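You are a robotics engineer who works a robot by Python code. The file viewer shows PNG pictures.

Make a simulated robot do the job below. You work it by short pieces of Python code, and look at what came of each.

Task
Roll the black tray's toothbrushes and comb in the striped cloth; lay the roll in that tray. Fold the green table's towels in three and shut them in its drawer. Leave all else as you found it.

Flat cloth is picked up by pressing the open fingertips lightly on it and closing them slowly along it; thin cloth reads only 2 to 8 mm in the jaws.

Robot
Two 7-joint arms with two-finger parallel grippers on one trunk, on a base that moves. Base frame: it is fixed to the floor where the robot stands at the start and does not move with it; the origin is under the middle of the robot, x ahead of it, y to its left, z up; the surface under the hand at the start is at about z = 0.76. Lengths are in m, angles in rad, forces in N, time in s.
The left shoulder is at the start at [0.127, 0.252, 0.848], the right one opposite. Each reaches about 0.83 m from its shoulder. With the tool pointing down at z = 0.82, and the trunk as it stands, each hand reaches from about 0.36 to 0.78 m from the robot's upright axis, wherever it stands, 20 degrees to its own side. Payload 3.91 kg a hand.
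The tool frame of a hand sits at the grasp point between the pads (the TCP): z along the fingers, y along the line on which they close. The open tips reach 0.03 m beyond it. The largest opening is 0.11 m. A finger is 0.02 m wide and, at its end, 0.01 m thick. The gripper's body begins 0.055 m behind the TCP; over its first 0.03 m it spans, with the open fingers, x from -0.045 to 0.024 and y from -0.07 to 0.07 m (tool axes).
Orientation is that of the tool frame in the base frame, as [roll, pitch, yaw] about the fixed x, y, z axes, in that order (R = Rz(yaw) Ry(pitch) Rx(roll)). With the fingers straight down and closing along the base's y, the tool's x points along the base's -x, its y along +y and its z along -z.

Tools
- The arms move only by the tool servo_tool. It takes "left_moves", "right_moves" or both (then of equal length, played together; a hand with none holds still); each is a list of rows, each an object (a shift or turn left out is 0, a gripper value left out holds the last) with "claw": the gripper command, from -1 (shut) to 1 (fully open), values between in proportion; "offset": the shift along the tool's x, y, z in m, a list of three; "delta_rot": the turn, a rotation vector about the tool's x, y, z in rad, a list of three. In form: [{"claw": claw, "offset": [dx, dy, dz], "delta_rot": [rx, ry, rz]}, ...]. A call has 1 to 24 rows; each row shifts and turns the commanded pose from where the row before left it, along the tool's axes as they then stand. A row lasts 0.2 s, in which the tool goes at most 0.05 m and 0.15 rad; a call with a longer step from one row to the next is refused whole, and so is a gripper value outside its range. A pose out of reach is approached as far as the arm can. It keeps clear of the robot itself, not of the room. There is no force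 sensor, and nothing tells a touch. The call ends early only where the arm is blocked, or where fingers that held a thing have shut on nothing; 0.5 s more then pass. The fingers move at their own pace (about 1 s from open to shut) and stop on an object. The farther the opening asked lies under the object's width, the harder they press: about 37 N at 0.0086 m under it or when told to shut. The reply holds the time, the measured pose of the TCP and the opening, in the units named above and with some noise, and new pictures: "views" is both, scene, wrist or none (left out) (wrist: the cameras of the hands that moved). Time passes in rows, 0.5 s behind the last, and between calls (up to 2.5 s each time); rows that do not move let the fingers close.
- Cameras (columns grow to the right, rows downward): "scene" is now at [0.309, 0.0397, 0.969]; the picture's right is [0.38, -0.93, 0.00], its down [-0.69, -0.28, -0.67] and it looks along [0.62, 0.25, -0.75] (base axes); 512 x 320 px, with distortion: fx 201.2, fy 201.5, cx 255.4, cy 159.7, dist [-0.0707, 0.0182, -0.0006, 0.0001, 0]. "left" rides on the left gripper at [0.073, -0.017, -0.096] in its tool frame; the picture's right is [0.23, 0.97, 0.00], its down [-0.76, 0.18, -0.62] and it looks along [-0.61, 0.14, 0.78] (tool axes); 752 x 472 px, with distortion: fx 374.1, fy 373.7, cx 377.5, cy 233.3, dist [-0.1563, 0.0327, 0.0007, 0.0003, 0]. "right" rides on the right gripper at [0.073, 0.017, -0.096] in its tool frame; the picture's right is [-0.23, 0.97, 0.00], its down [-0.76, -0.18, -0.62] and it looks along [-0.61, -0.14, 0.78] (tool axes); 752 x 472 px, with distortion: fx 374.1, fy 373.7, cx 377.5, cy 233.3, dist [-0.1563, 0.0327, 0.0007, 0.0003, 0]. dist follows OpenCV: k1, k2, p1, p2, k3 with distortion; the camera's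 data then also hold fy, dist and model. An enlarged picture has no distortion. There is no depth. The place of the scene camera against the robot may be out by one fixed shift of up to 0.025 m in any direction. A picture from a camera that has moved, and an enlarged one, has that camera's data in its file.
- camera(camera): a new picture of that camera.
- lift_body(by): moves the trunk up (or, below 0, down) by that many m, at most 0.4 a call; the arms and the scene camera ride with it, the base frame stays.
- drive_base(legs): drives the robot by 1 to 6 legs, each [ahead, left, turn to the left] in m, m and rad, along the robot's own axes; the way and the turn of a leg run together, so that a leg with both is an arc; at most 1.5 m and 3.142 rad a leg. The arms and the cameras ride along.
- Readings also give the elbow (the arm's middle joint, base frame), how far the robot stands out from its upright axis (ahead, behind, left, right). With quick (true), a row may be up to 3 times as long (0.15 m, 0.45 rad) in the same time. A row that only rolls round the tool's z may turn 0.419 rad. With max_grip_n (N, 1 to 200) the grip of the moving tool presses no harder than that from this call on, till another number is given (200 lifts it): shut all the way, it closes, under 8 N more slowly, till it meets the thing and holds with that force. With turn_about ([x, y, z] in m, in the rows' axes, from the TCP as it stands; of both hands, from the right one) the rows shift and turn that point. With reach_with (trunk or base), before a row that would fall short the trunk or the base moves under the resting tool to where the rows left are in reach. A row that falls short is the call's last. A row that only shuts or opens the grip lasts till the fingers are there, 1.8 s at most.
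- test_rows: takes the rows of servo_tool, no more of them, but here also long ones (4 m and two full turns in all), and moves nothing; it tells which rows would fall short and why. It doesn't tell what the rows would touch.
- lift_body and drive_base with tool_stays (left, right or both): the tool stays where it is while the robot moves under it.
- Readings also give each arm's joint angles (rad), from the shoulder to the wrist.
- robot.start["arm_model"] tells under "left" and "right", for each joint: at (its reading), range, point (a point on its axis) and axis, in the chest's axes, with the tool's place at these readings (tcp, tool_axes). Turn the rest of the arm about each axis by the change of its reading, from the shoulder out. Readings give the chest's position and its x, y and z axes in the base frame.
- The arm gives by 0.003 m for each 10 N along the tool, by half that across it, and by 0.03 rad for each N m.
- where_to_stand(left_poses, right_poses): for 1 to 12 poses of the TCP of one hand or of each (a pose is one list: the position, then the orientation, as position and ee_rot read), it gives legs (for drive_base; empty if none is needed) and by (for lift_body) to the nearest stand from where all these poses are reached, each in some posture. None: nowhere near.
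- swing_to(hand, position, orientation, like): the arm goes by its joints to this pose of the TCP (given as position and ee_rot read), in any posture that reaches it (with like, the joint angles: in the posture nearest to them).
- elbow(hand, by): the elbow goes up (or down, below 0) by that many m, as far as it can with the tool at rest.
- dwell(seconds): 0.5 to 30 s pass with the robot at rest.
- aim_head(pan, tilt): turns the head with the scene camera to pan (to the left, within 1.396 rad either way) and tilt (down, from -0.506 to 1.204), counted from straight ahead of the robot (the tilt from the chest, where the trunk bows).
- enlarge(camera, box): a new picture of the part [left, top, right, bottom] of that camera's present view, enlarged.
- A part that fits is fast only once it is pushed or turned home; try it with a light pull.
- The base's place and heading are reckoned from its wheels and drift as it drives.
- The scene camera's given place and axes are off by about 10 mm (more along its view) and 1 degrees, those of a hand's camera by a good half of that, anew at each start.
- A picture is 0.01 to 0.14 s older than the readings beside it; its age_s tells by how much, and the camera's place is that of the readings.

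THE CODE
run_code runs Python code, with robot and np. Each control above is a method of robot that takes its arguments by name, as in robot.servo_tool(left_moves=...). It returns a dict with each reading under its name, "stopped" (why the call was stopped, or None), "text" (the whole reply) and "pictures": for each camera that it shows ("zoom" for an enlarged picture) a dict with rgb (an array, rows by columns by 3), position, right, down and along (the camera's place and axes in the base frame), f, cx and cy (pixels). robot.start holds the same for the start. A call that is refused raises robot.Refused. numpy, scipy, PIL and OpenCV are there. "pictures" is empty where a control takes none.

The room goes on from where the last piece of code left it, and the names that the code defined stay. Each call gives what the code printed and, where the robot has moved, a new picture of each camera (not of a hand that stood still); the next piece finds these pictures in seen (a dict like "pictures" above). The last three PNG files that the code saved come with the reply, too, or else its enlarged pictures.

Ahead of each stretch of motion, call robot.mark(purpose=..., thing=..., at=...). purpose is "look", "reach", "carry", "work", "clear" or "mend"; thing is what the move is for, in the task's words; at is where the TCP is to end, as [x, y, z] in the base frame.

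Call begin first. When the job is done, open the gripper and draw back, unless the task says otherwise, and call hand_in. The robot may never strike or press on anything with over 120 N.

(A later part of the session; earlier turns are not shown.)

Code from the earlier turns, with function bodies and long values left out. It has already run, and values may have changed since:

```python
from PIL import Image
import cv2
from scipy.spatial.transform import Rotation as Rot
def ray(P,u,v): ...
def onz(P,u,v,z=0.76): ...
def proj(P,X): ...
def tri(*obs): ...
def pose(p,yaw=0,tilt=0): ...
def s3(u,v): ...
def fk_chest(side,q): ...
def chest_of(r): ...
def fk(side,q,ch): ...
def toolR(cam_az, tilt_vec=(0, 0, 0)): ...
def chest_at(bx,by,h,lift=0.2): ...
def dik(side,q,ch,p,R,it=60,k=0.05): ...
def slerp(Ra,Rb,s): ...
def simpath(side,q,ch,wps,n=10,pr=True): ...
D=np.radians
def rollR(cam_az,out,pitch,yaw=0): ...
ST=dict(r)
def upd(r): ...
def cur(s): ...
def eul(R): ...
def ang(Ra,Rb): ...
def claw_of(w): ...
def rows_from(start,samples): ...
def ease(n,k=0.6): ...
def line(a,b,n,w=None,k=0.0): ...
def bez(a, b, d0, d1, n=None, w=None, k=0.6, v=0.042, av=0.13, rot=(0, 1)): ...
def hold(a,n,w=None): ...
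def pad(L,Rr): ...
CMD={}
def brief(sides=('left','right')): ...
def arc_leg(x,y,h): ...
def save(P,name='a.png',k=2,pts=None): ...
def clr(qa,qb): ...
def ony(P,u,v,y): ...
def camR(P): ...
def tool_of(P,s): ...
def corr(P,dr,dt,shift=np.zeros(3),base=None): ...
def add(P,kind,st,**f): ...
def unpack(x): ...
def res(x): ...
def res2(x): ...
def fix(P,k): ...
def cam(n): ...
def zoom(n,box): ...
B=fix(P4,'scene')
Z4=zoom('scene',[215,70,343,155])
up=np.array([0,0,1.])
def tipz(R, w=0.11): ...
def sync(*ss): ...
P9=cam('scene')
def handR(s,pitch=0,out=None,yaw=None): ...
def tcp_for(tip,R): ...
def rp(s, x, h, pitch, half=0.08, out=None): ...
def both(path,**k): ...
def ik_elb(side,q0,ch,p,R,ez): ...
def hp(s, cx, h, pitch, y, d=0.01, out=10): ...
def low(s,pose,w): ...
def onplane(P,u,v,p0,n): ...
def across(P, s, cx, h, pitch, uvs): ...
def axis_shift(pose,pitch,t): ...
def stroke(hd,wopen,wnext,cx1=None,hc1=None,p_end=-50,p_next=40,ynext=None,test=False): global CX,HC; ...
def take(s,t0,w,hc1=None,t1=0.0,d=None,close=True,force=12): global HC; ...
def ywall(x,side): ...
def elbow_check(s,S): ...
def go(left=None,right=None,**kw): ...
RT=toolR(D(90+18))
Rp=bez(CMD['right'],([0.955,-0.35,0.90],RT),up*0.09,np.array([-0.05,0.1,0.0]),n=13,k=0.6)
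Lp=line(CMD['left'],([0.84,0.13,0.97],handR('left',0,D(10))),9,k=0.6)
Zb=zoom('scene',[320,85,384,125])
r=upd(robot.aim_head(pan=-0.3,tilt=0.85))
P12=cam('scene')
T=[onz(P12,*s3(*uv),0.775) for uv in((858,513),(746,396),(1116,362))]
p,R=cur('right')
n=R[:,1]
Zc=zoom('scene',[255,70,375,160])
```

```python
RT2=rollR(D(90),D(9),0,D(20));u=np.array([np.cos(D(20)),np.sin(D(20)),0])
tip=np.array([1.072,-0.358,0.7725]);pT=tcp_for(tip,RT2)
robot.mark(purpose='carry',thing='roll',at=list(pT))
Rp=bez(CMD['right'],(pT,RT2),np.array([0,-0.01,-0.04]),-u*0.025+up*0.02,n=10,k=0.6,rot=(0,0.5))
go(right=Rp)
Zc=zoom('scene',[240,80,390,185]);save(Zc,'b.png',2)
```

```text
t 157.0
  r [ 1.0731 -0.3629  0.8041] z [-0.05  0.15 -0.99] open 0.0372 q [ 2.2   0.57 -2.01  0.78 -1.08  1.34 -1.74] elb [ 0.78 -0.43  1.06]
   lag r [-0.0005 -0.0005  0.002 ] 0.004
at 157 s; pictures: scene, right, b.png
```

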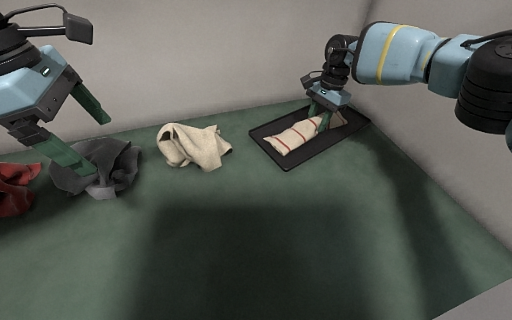

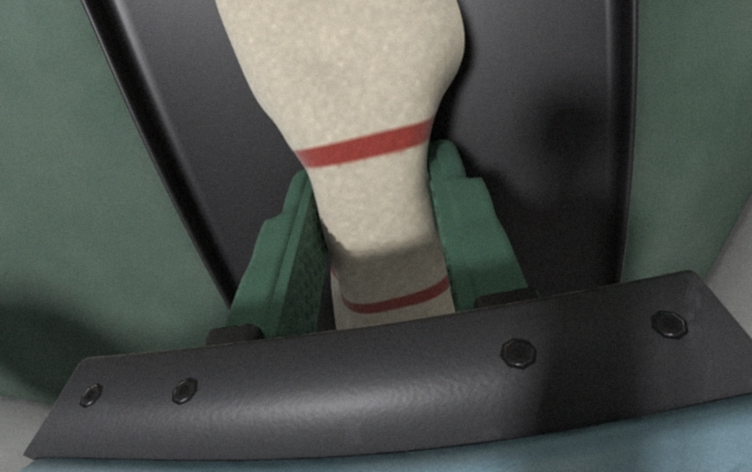

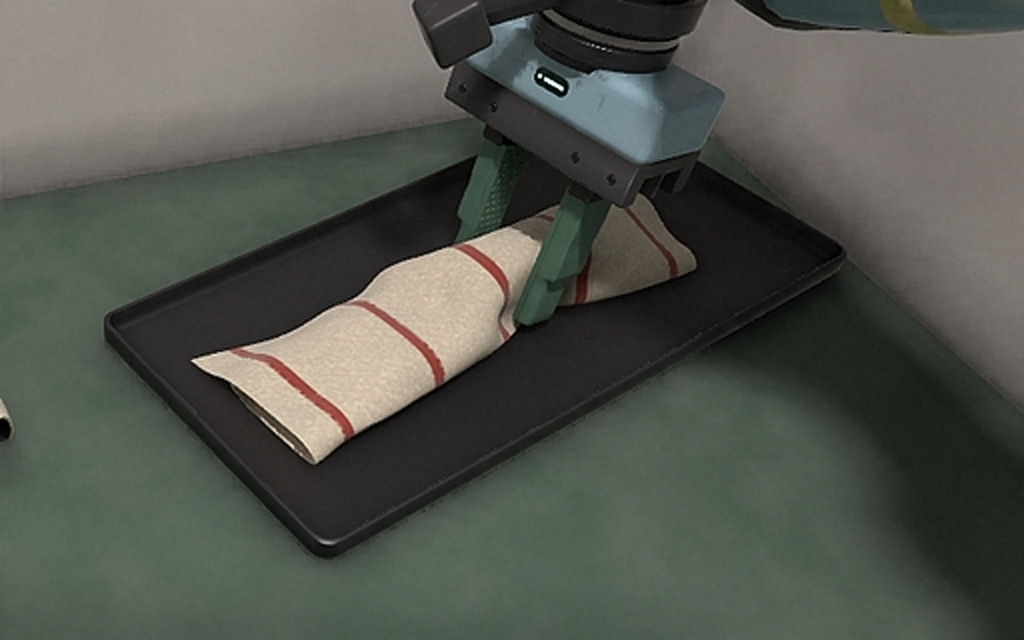

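```python
robot.mark(purpose='clear',thing='roll',at=[1.02,-0.30,0.93])
c=CMD['right'];p=c[0]+up*0.002
Rp=[(p-up*0.001,c[1],0.05),(p,c[1],0.06),(p+up*0.003,c[1],0.066),(p+up*0.012,c[1],0.066)]
Rp+=bez(Rp[-1],([1.02,-0.28,0.95],toolR(D(105))),up*0.08,np.array([0.02,-0.03,-0.02]),n=7,k=0.5)
go(right=Rp)
Zc=zoom('scene',[240,85,380,180]);save(Zc,'b.png',2)
```

```text
t 159.7
  r [ 1.02   -0.2798  0.9508] z [ 0. -0. -1.] open 0.0664 q [ 2.58  0.6  -2.06  1.3  -1.17  1.45 -1.19] elb [ 0.76 -0.44  1.17]
   lag r [0.     0.0002 0.0008] 0.005
at 160 s; pictures: scene, right, b.png
```

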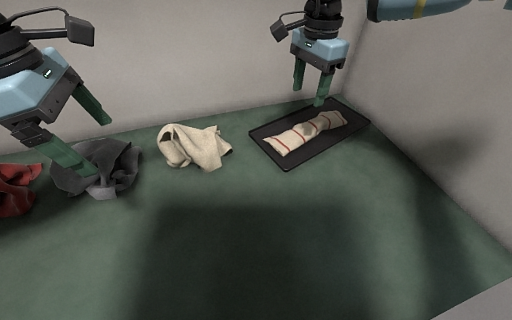

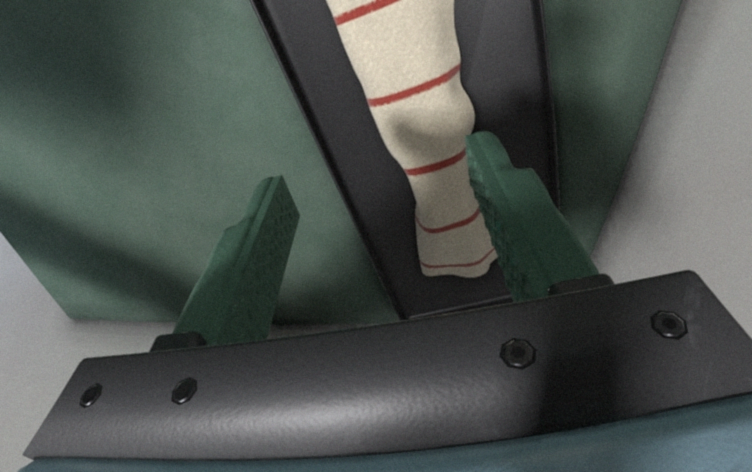

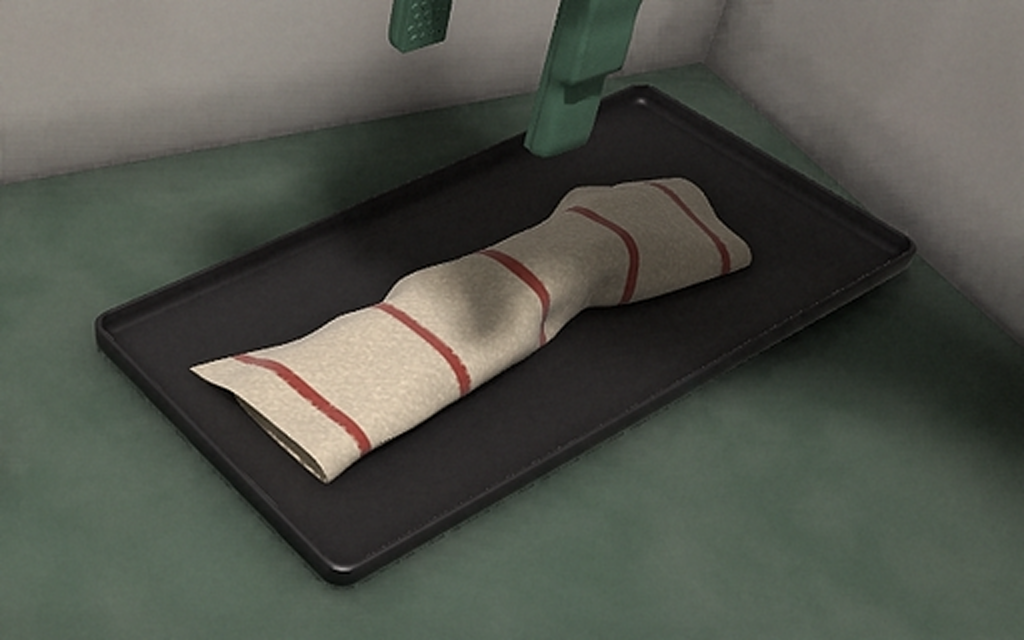

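```python
Zc=zoom('scene',[145,110,245,180]);save(Zc,'a.png',2)
Zg=zoom('left',[90,70,350,340]);save(Zg,'b.png',1)
save(Z4,'c.png',1)
im=cv2.resize(P9['rgb'][45:115,50:300],None,fx=6,fy=6,interpolation=cv2.INTER_CUBIC);Image.fromarray(im).save('c.png')
```

```text
at 160 s; pictures: a.png, b.png, c.png
```

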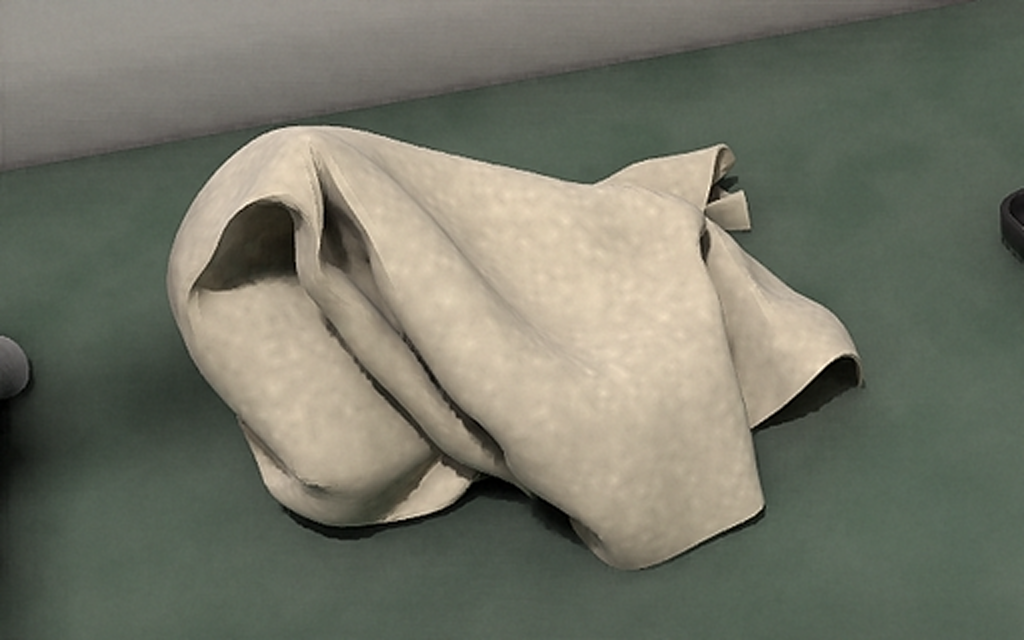

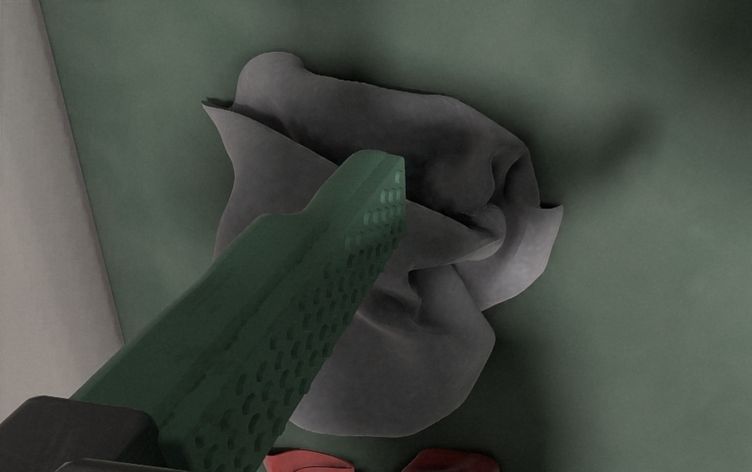

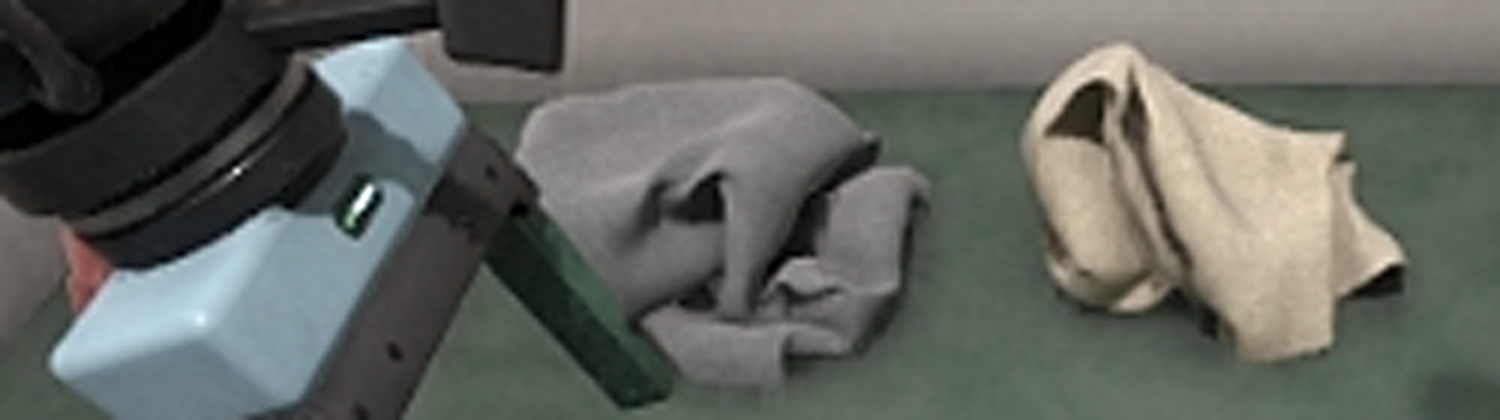

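```python
def c6(u,v): return (50+(u+.5)/6-.5,45+(v+.5)/6-.5)
print('corner',tri((Zc,382,255),(P9,*c6(1333,350))),tri((Zc,382,255),(B,*s3(597,470))),onz(Zc,382,255,0.765))
print('near bend',tri((Zc,312,284),(P9,*c6(1255,362))),onz(Zc,312,284,0.763))
print('edge top',tri((Zc,352,108),(P9,*c6(1330,168))))
print('top',tri((Zc,157,66),(P9,*c6(1128,45))))
print('right',tri((Zc,430,188),(P9,*c6(1405,272))),onz(Zc,430,192,0.763))
print('flap',onz(Zc,374,114,0.765))
print('table back',onz(Zc,0,85,0.761),onz(Zc,480,2,0.761))
```

```text
corner (array([ 0.9943, -0.0614,  0.7606]), [0.0002, 0.0002]) (array([ 1.0115, -0.0609,  0.7407]), [0.0008, 0.0008]) [ 0.9905 -0.0616  0.765 ]
near bend (array([ 0.9704, -0.0227,  0.7739]), [0.0016, 0.0016]) [ 0.9802 -0.0201  0.763 ]
edge top (array([ 1.0864, -0.0587,  0.797 ]), [0.001, 0.001])
top (array([1.0422, 0.033 , 0.8814]), [0.0015, 0.0015])
right (array([ 1.0073, -0.0935,  0.7968]), [0.0017, 0.0017]) [ 1.0358 -0.0975  0.763 ]
flap [ 1.1139 -0.0731  0.765 ]
table back [1.2087 0.1754 0.761 ] [ 1.229  -0.1698  0.761 ]
at 160 s; pictures: none, as the robot has not moved
```

```python
RG=rollR(D(90),D(12),0,D(20))
tip=np.array([1.006,-0.043,0.825]);p=tcp_for(tip,RG)
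robot.mark(purpose='reach',thing='cream towel, corner',at=list(p-up*0.06))
Rp=bez(CMD['right'],(p,RG),np.array([0,0.1,0]),up*0.06+np.array([0,-0.02,0]),n=9,w=0.042)
if go(right=Rp,test=True): go(right=Rp)
```

```text
right wall clearance 0.089 end q [ 2.28  0.19 -1.9   1.1  -1.12  1.26 -1.06] elbow [ 0.81 -0.31  1.09]
every row is in reach
t 161.9
  r [ 1.0077 -0.0483  0.8542] z [-0.07  0.2  -0.98] open 0.0431 q [ 2.32  0.18 -1.96  1.1  -1.06  1.24 -1.07] elb [ 0.81 -0.3   1.1 ]
   lag r [-0.0004  0.0006 -0.0001] 0.002
at 162 s; pictures: scene, right
```

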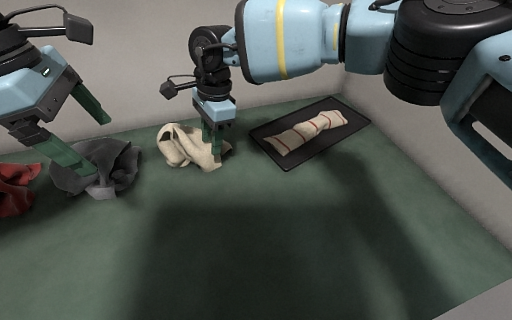

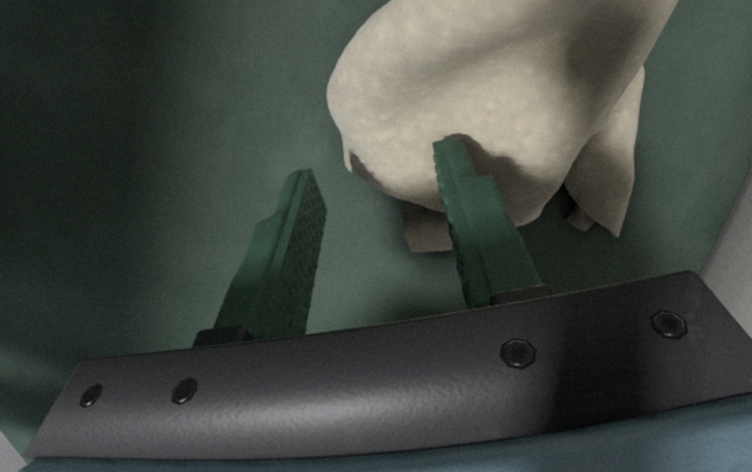

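```python
Zr=zoom('right',[300,40,560,260]);Zs=zoom('scene',[180,125,244,180])
print(tri((cam('right'),349,171),(Zc,382,255)))
def curve3(P1,c1,P2,c2,n=200):
    # for each point of c1 the best matching point on polyline c2
    c2=np.array(c2,float);t=np.linspace(0,len(c2)-1,n);C=np.stack([np.interp(t,np.arange(len(c2)),c2[:,i]) for i in(0,1)],1)
    for uv in c1:
        best=min((tri((P1,*uv),(P2,*c)) for c in C),key=lambda a:a[1][0]);print(uv,best)
Rr=cam('right')
curve3(Rr,[(347,150),(365,178),(400,197),(440,212),(520,225),(542,210)],Zc,[(382,255),(377,222),(366,180),(356,140),(350,120),(352,108)])
```

```text
(array([ 0.9888, -0.0615,  0.767 ]), [0.0001, 0.0001])
(347, 150) (array([ 0.9878, -0.0563,  0.765 ]), [0.0057, 0.0057])
(365, 178) (array([ 0.998 , -0.062 ,  0.7734]), [0.0, 0.0])
(400, 197) (array([ 1.0162, -0.0605,  0.7981]), [0.0, 0.0])
(440, 212) (array([ 1.0331, -0.059 ,  0.813 ]), [0.0, 0.0])
(520, 225) (array([ 1.0694, -0.0601,  0.8114]), [0.0005, 0.0005])
(542, 210) (array([ 1.0859, -0.0587,  0.7935]), [0.0, 0.0])
at 162 s; pictures: 262_zoom.png, 263_zoom.png
```

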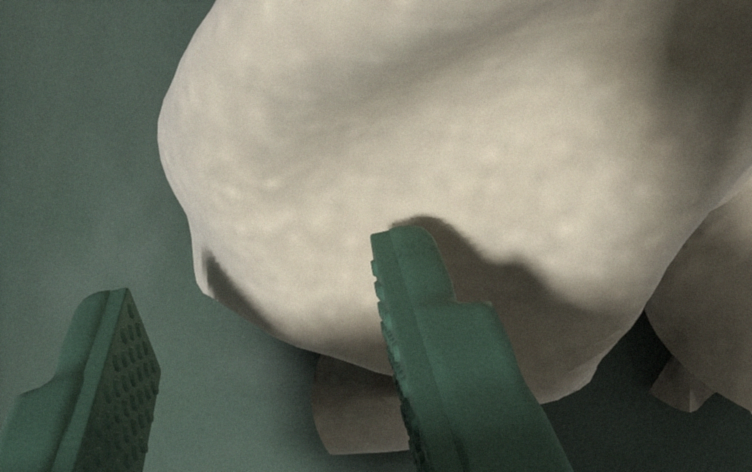

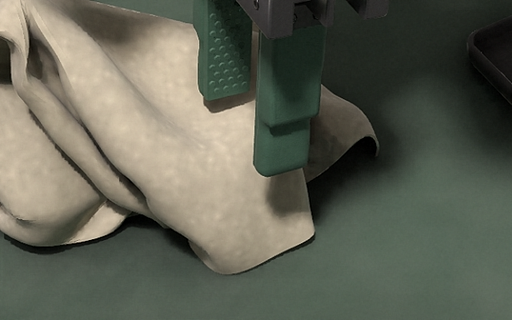

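```python
def ramp(pose,ws):
    # slow closing: tiny moves keep each row at 0.2 s
    p,R=pose[:2];return [(np.array(p)+up*(0.00012*(-1)**i),R,w) for i,w in enumerate(ws)]
RG=rollR(D(90),D(10),0,D(10))
p=tcp_for([0.9835,-0.049,0],RG);p[2]=0.7625+tipz(RG,0.036)
a=(p+up*0.035,RG)
Rp=line(CMD['right'],a,3,w=0.036)+line(a,(p,RG),5,k=0.4)
go(right=Rp)
Zr=zoom('right',[240,40,540,280])
```

```text
t 164.0
  r [ 0.985  -0.0543  0.7977] z [-0.02  0.17 -0.98] open 0.0365 q [ 2.3   0.21 -2.07  1.27 -1.13  1.05 -0.79] elb [ 0.81 -0.32  1.09]
   lag r [ 0.0006 -0.0002  0.004 ] 0.012
at 164 s; pictures: scene, right, 268_zoom.png
```

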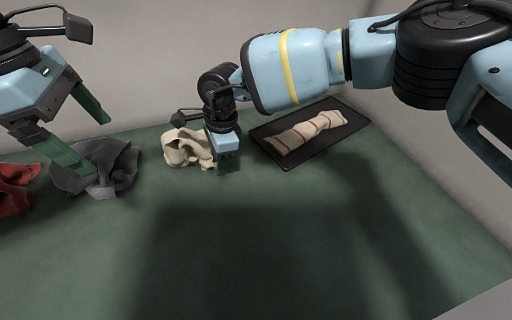

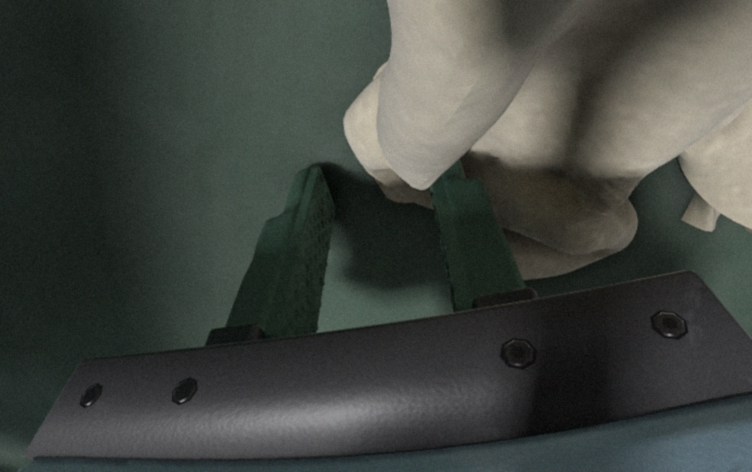

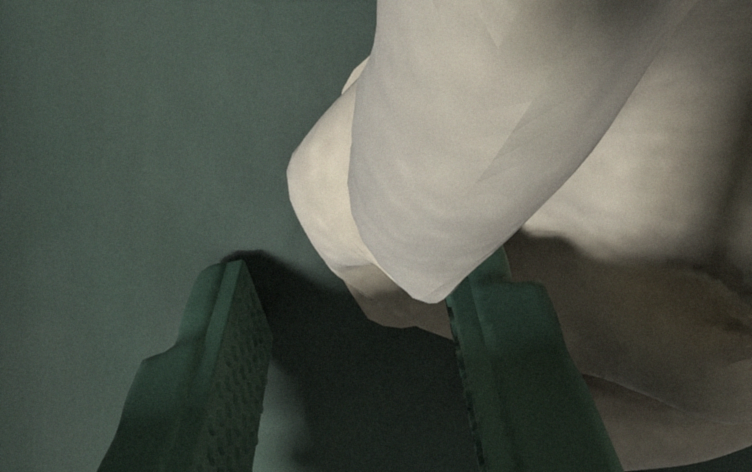

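```python
robot.mark(purpose='work',thing='cream towel, spreading',at=[0.95,-0.07,0.88])
p=CMD['right'][0]+up*0.0018
go(right=ramp((p,RG),[0.036,0.030,0.024,0.018,0.012,0.0,0.0,0.0]),max_grip_n=200)
Zr=zoom('right',[240,40,540,280])
if ST['right_opening']>0.0008:
    go(right=bez(CMD['right'],([0.93,-0.08,0.90],RG),up*0.04+np.array([-0.01,0,0]),-up*0.03,n=6))
```

```text
t 171.0
  r [ 0.9846 -0.0537  0.7975] z [-0.02  0.17 -0.98] open 0.0033 q [ 2.3   0.21 -2.07  1.27 -1.13  1.05 -0.79] elb [ 0.81 -0.32  1.09]
   lag r [0.0002 0.0004 0.0021] 0.009
t 172.7
  r [ 0.9295 -0.0801  0.9009] z [-0.02  0.17 -0.98] open 0.0024 q [ 2.55  0.38 -2.04  1.61 -1.08  1.13 -0.65] elb [ 0.78 -0.37  1.17]
   lag r [-0.0005 -0.0001  0.0009] 0.006
at 173 s; pictures: scene, right, 272_zoom.png
```

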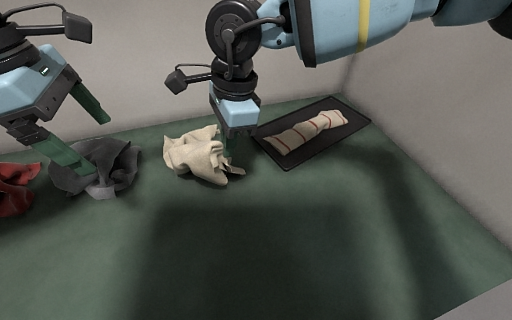

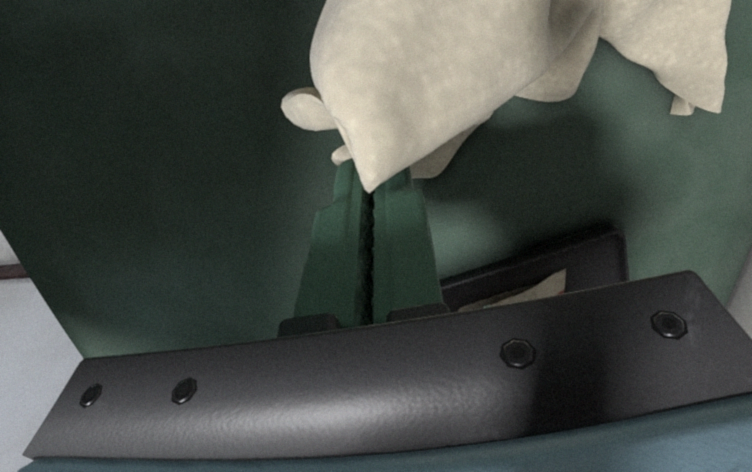

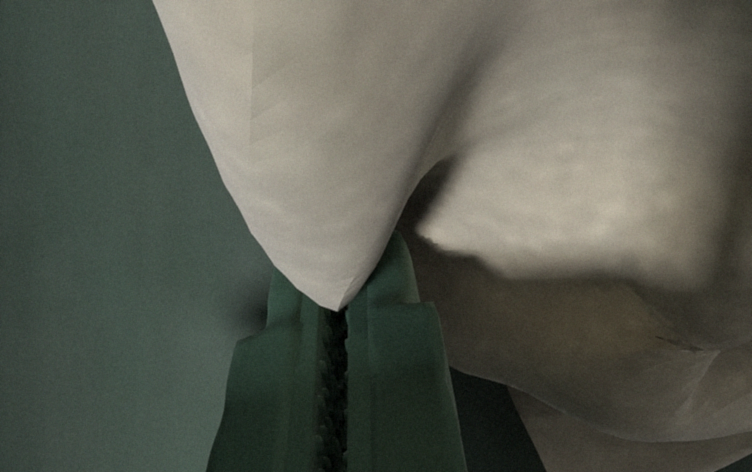

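```python
Zs=zoom('scene',[155,110,265,200]);save(Zs,'a.png',2)
Zr=zoom('right',[270,70,470,230]);save(Zr,'b.png',1)
```

```text
at 173 s; pictures: a.png, b.png
```

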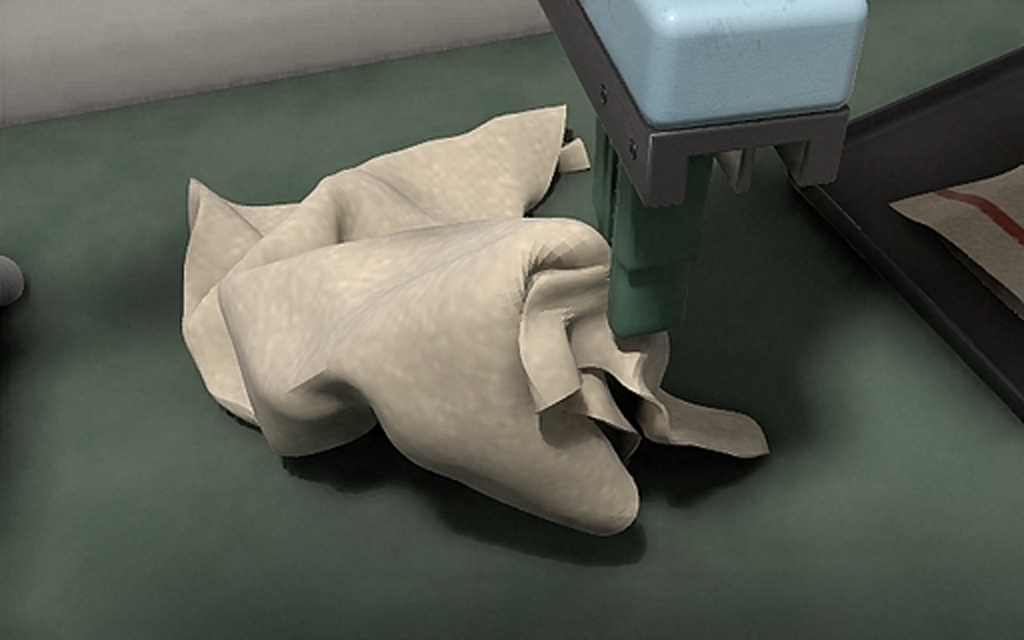

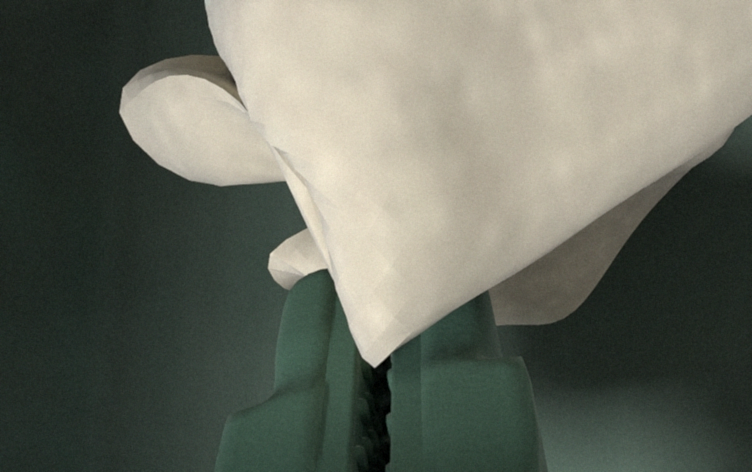

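```python
RH=rollR(D(90),D(45),0,D(0))
robot.mark(purpose='work',thing='cream towel, spreading',at=[0.92,-0.10,1.22])
Rp=bez(CMD['right'],([0.92,-0.10,1.22],RH),up*0.1,-up*0.1,n=11)
if go(right=Rp,test=True): go(right=Rp)
r=upd(robot.aim_head(pan=-0.05,tilt=0.6))
P13=cam('scene');save(P13,'a.png',3)
```

```text
right wall clearance 0.084 end q [ 2.73  0.59 -1.55  1.36 -0.68  1.35 -0.6 ] elbow [ 0.73 -0.44  1.22]
every row is in reach
t 175.5
  r [ 0.9202 -0.1007  1.2212] z [-0.    0.71 -0.71] open 0.0024 q [ 2.72  0.59 -1.52  1.36 -0.7   1.36 -0.59] elb [ 0.73 -0.44  1.21]
   lag r [ 0.0002 -0.0007  0.0012] 0.003
at 177 s; pictures: scene, right, a.png
```

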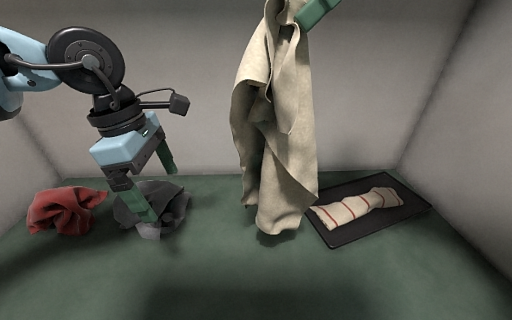

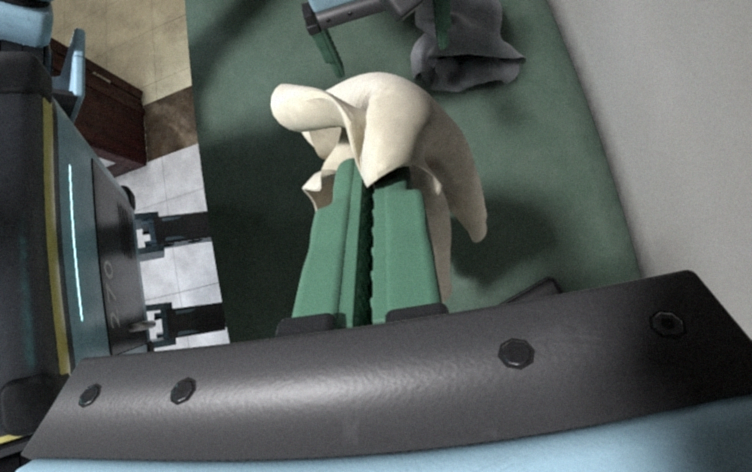

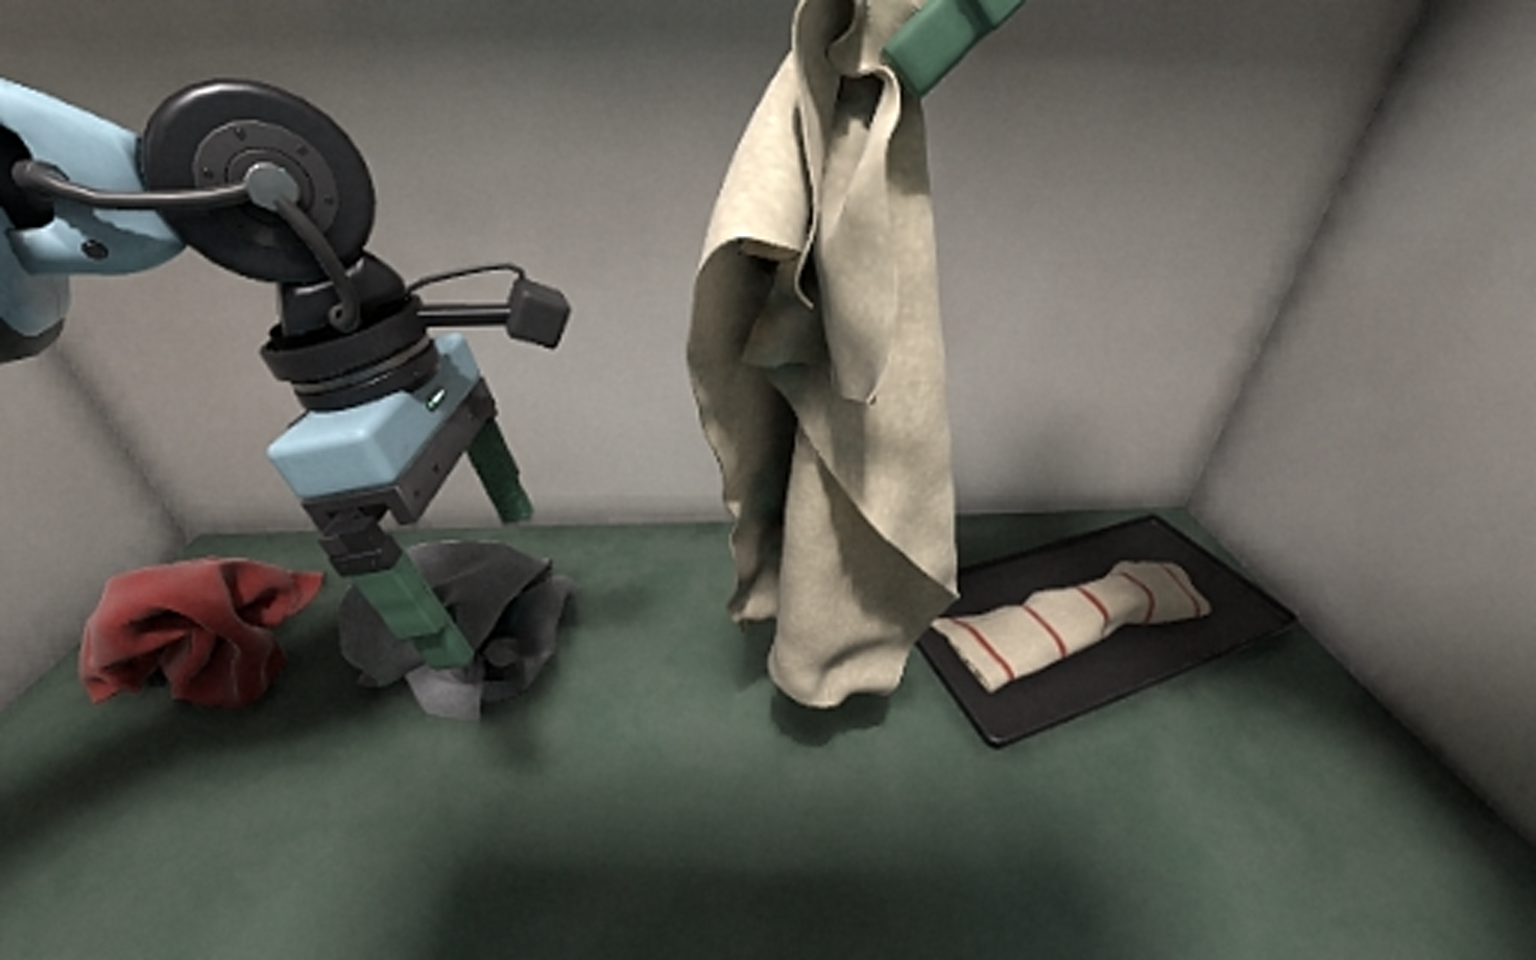

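```python
Za=zoom('scene',[205,0,345,140]);save(Za,'a.png',2)
Zb=zoom('scene',[205,115,345,255]);save(Zb,'b.png',2)
Zr=zoom('right',[255,55,515,310]);save(Zr,'c.png',1)
print(Za['rgb'].shape)
```

```text
(320, 512, 3)
at 180 s; pictures: a.png, b.png, c.png
```

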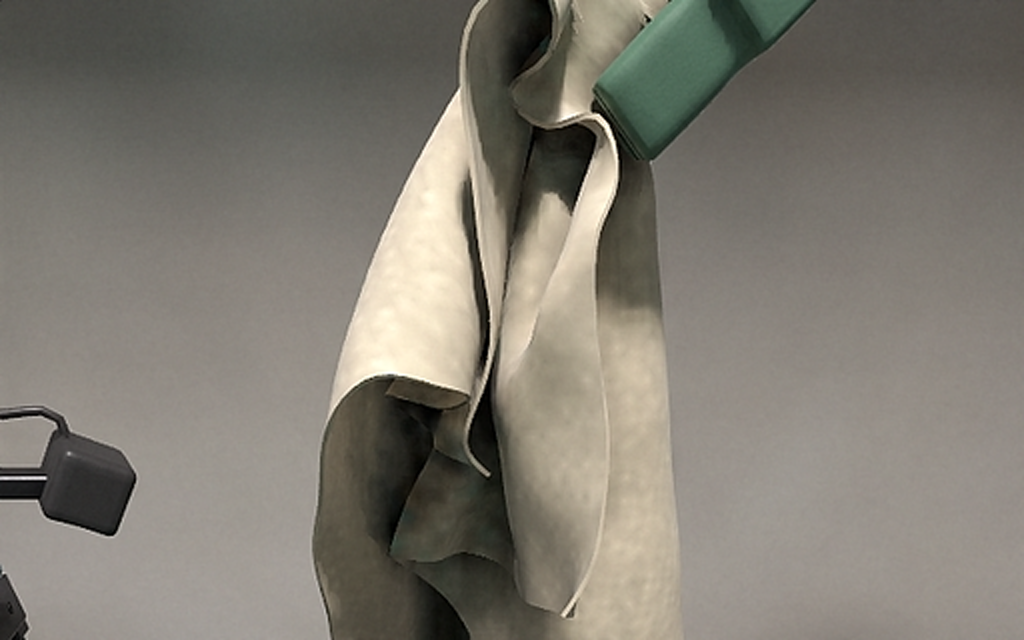

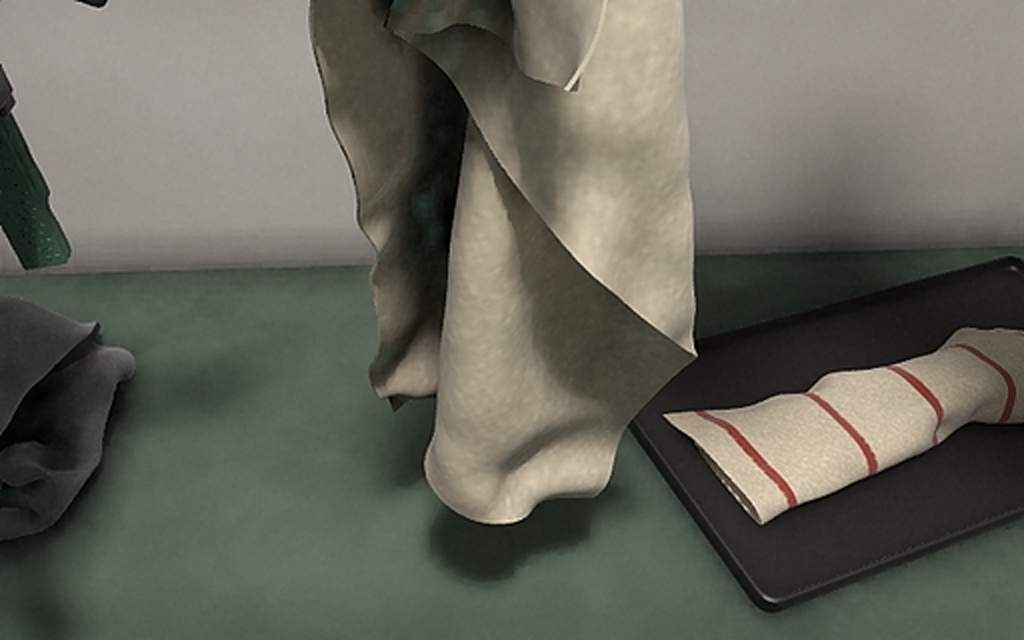

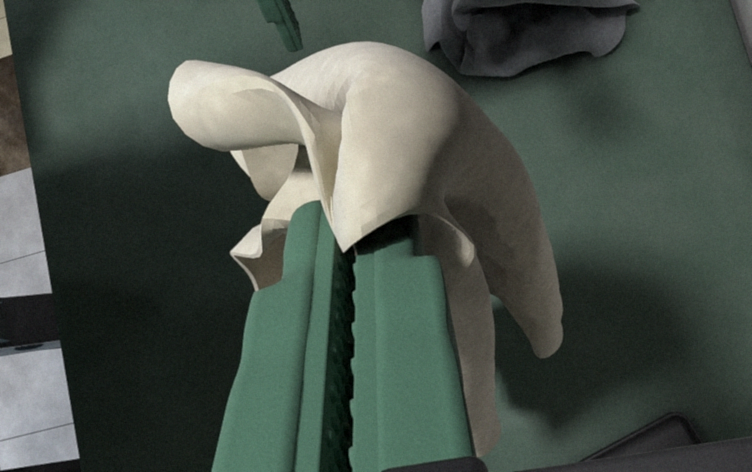

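```python
def onx(P,u,v,x):
    o,d=ray(P,u,v);return o+d*(x-o[0])/d[0]
def epi(P1,uv,P2,ts=np.linspace(0.15,0.45,13)):
    o,d=ray(P1,*uv);X=o+d*ts[:,None];return X,proj(P2,X)
im=np.ascontiguousarray(Zr['rgb']).copy()
for uv,col in(((245,238),(255,0,0)),((285,308),(0,0,255))):
    X,U=epi(Za,uv,Zr)
    for x,u in zip(X,U): cv2.circle(im,(int(u[0]),int(u[1])),3,col,-1)
    print(np.round(np.c_[X,U],3))
Image.fromarray(im).save('a.png')
print('bottom',onx(Zb,197,204,0.95),onx(Zb,250,261,0.92))
```

```text
[[  0.812  -0.045   1.15   40.602 232.549]
 [  0.836  -0.047   1.142 123.02  229.738]
 [  0.859  -0.049   1.134 202.333 227.033]
 [  0.883  -0.051   1.127 278.715 224.428]
 [  0.907  -0.053   1.119 352.324 221.917]
 [  0.93   -0.055   1.111 423.309 219.496]
 [  0.954  -0.057   1.103 491.808 217.159]
 [  0.978  -0.059   1.095 557.95  214.903]
 [  1.001  -0.061   1.087 621.853 212.723]
 [  1.025  -0.062   1.079 683.629 210.616]
 [  1.049  -0.064   1.071 743.384 208.578]
 [  1.072  -0.066   1.063 801.214 206.605]
 [  1.096  -0.068   1.055 857.211 204.695]]
[[  0.802  -0.059   1.13   55.195 291.421]
 [  0.824  -0.063   1.119 131.431 296.546]
 [  0.846  -0.068   1.107 203.037 301.36 ]
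 [  0.867  -0.072   1.096 270.422 305.89 ]
 [  0.889  -0.076   1.085 333.949 310.161]
 [  0.911  -0.08    1.074 393.94  314.194]
 [  0.933  -0.085   1.062 450.683 318.009]
 [  0.955  -0.089   1.051 504.433 321.623]
 [  0.977  -0.093   1.04  555.422 325.051]
 [  0.999  -0.097   1.029 603.857 328.307]
 [  1.021  -0.102   1.017 649.926 331.404]
 [  1.043  -0.106   1.006 693.797 334.353]
 [  1.065  -0.11    0.995 735.625 337.165]]
bottom [ 0.95   -0.0246  0.8937] [ 0.92   -0.0725  0.8537]
at 180 s; pictures: a.png
```

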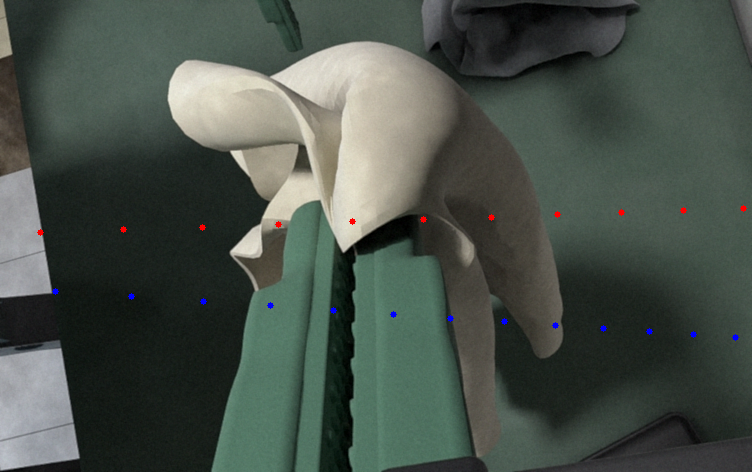

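```python
def aimR(az,dip,roll=0):
    # tool pointing at azimuth az, dip below level; camera on top, then rolled about the tool's z
    z=np.array([np.cos(D(az))*np.cos(D(dip)),np.sin(D(az))*np.cos(D(dip)),-np.sin(D(dip))])
    x=np.array([np.cos(D(az))*np.sin(D(dip)),np.sin(D(az))*np.sin(D(dip)),np.cos(D(dip))])
    return np.stack([x,np.cross(z,x),z],1)@Rot.from_euler('z',D(roll)).as_matrix()
RA=aimR(-55,10);tip=np.array([0.825,0.035,1.15]);p=tcp_for(tip,RA)
robot.mark(purpose='reach',thing='cream towel, corner',at=[0.865,-0.03,1.14])
Lp=bez(CMD['left'],(p,RA),np.array([-0.03,0.02,0.06]),np.array([-0.02,0.04,0]),w=0.05)
if go(Lp,test=True): go(Lp)
```

```text
left wall clearance -0.002 end q [ 2.7   1.07 -1.63  2.43 -2.02  0.44  0.97] elbow [0.6  0.5  1.15]
TOO NEAR THE WALL
at 180 s; pictures: none, as the robot has not moved
```

```python
def turn_about(pose,yaw,newtip):
    R=Rot.from_euler('z',D(yaw)).as_matrix()@pose[1];return tcp_for(newtip,R),R
def tip_of(pose): return pose[0]+pose[1][:,2]*0.03
print(tip_of(CMD['right']))
Rn=turn_about(CMD['right'],-45,[0.99,-0.11,1.19])
Rp=line(CMD['right'],Rn,12,k=0.9)
RA=aimR(-50,15);tip=np.array([0.905,-0.005,1.135]);p=tcp_for(tip,RA)
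Lp=bez(CMD['left'],(p,RA),np.array([0.0,0.0,0.06]),np.array([-0.02,0.04,0]),w=0.05)
if go(Lp,Rp,test=True): go(Lp,Rp)
```

```text
[ 0.92   -0.0788  1.1988]
left wall clearance 0.050 end q [ 2.68  0.81 -1.71  2.19 -2.12  0.5   1.06] elbow [0.66 0.45 1.18]
right wall clearance 0.070 end q [ 2.83  0.64 -1.66  1.55 -1.2   1.13  0.25] elbow [ 0.71 -0.45  1.23]
every row is in reach
t 184.5
  l [0.8855 0.0173 1.1427] z [ 0.62 -0.74 -0.26] open 0.0642 q [ 2.56  0.82 -1.56  2.19 -2.09  0.58  0.97] elb [0.67 0.45 1.15]
  r [ 0.9748 -0.1247  1.2119] z [ 0.5  0.5 -0.7] open 0.0024 q [ 2.69  0.64 -1.45  1.55 -1.33  1.25  0.29] elb [ 0.73 -0.45  1.2 ]
   lag l [-0.0009  0.0001 -0.0001] 0.003
   lag r [-0.0002  0.0003  0.0007] 0.004
at 185 s; pictures: scene, right, left
```

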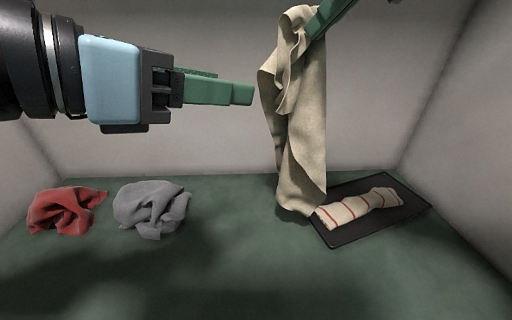

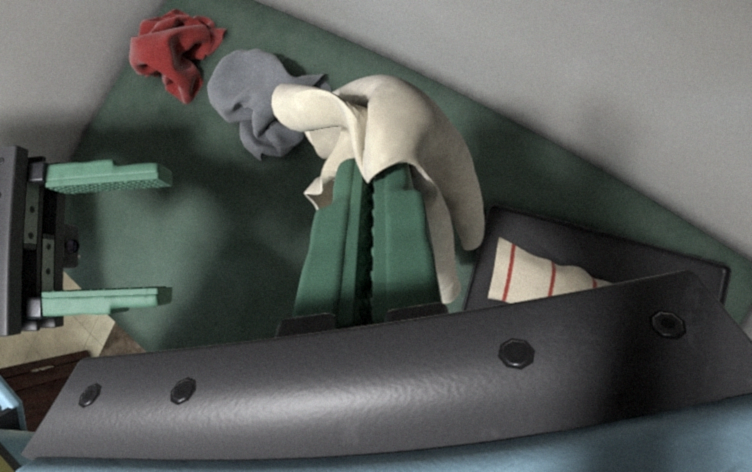

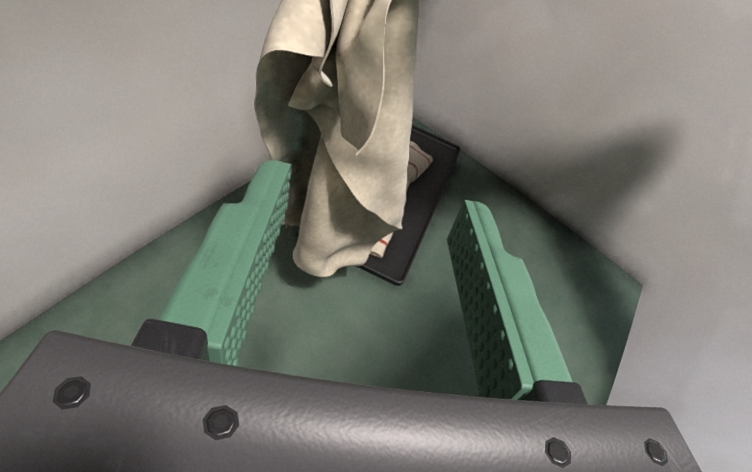

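```python
Zl=zoom('left',[200,0,500,190]);save(Zl,'a.png',1)
Zs=zoom('scene',[225,30,353,130]);save(Zs,'b.png',2)
```

```text
at 185 s; pictures: a.png, b.png
```

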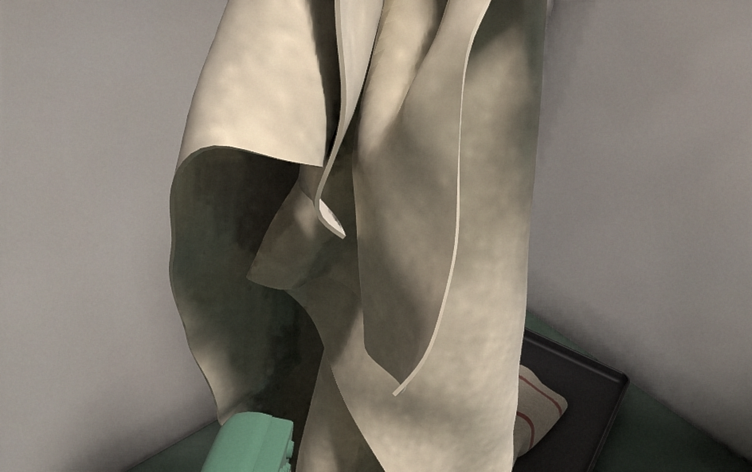

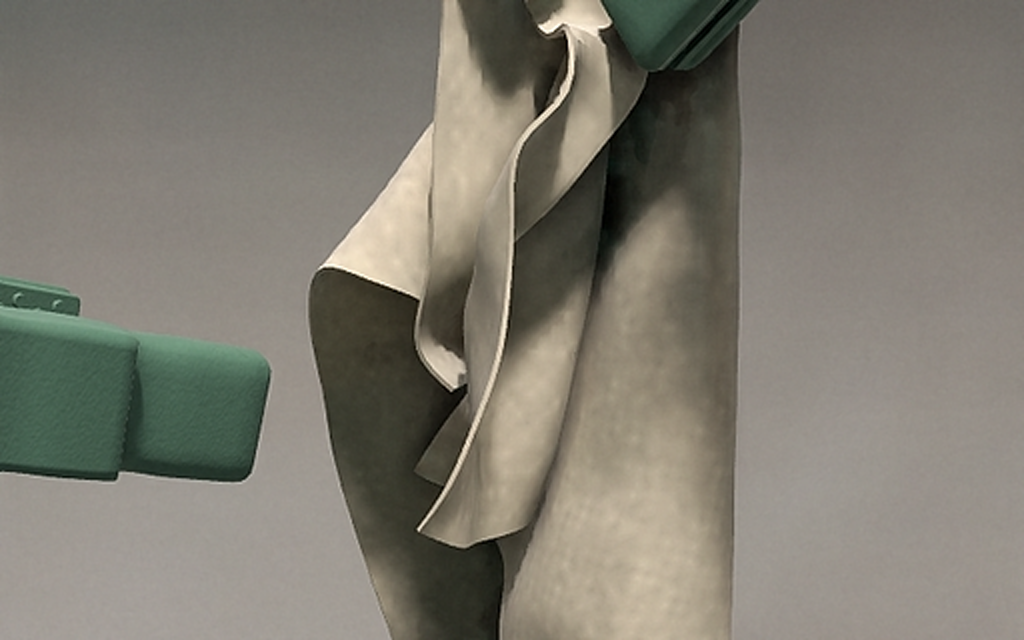

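```python
Btip=tri((Zl,395,394),(Zs,209,265));print('B',Btip)
print('A',tri((Zl,344,236),(Zs,226,195)))
print('up edge');curve3(Zl,[(425,355),(445,295),(457,225),(461,140)],Zs,[(209,265),(230,232),(245,192),(255,150),(256,100),(258,75)])
print('side edge');curve3(Zs,[(232,274),(248,268),(265,263)],Zl,[(403,386),(365,350),(360,300),(357,270)])
print(tip_of(CMD['left']))
```

```text
B (array([ 0.9632, -0.0639,  1.0844]), [0.0008, 0.0008])
A (array([ 1.0002, -0.0742,  1.1086]), [0.0008, 0.0008])
up edge
(425, 355) (array([ 0.961 , -0.0699,  1.0965]), [0.0, 0.0])
(445, 295) (array([ 0.9641, -0.0764,  1.1113]), [0.0001, 0.0001])
(457, 225) (array([ 0.9691, -0.0809,  1.1275]), [0.0001, 0.0001])
(461, 140) (array([ 0.9753, -0.0826,  1.1456]), [0.0001, 0.0001])
side edge
(232, 274) (array([ 0.9829, -0.0791,  1.0725]), [0.0, 0.0])
(248, 268) (array([ 1.0026, -0.0908,  1.0684]), [0.0, 0.0])
(265, 263) (array([ 1.0165, -0.1029,  1.0662]), [0.0, 0.0])
[ 0.905 -0.005  1.135]
at 185 s; pictures: none, as the robot has not moved
```

```python
def unit(v): v=np.array(v,float);return v/np.linalg.norm(v)
def frame_zx(z,x):
    z=unit(z);x=unit(np.array(x)-z*(np.array(x)@z));return np.stack([x,np.cross(z,x),z],1)
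Bt=Btip[0];e1=unit([0.72,-0.58,-0.38]);Rg=frame_zx(e1,[-0.05,-0.36,0.92]);tip=Bt+0.023*e1+0.012*Rg[:,0];print(tip,Rg)
g=(tcp_for(tip,Rg),Rg);a=(g[0]-e1*0.04,Rg)
robot.mark(purpose='reach',thing='cream towel, corner',at=list(g[0]))
Lp=bez(CMD['left'],a,np.array([0.005,-0.01,-0.01]),-e1*0.02,n=5,w=0.032,k=0.3)+line(a,g,4,k=0.4)
if go(Lp,test=True): go(Lp,max_grip_n=200)
Zl=zoom('left',[250,60,500,260])
```

```text
[ 0.9807 -0.083   1.0862] [[ 0.0795 -0.6891  0.7203]
 [-0.4753 -0.6613 -0.5802]
 [ 0.8762 -0.2962 -0.3802]]
left wall clearance 0.078 end q [ 2.51  0.43 -1.63  1.9  -2.25  0.8   0.86] elbow [0.74 0.34 1.16]
every row is in reach
t 187.7
  l [ 0.9587 -0.066   1.0979] z [ 0.72 -0.58 -0.38] open 0.0319 q [ 2.56  0.43 -1.69  1.9  -2.26  0.76  0.91] elb [0.74 0.34 1.18]
   lag l [-0.0004 -0.0004  0.0003] 0.005
at 188 s; pictures: scene, left, 296_zoom.png
```

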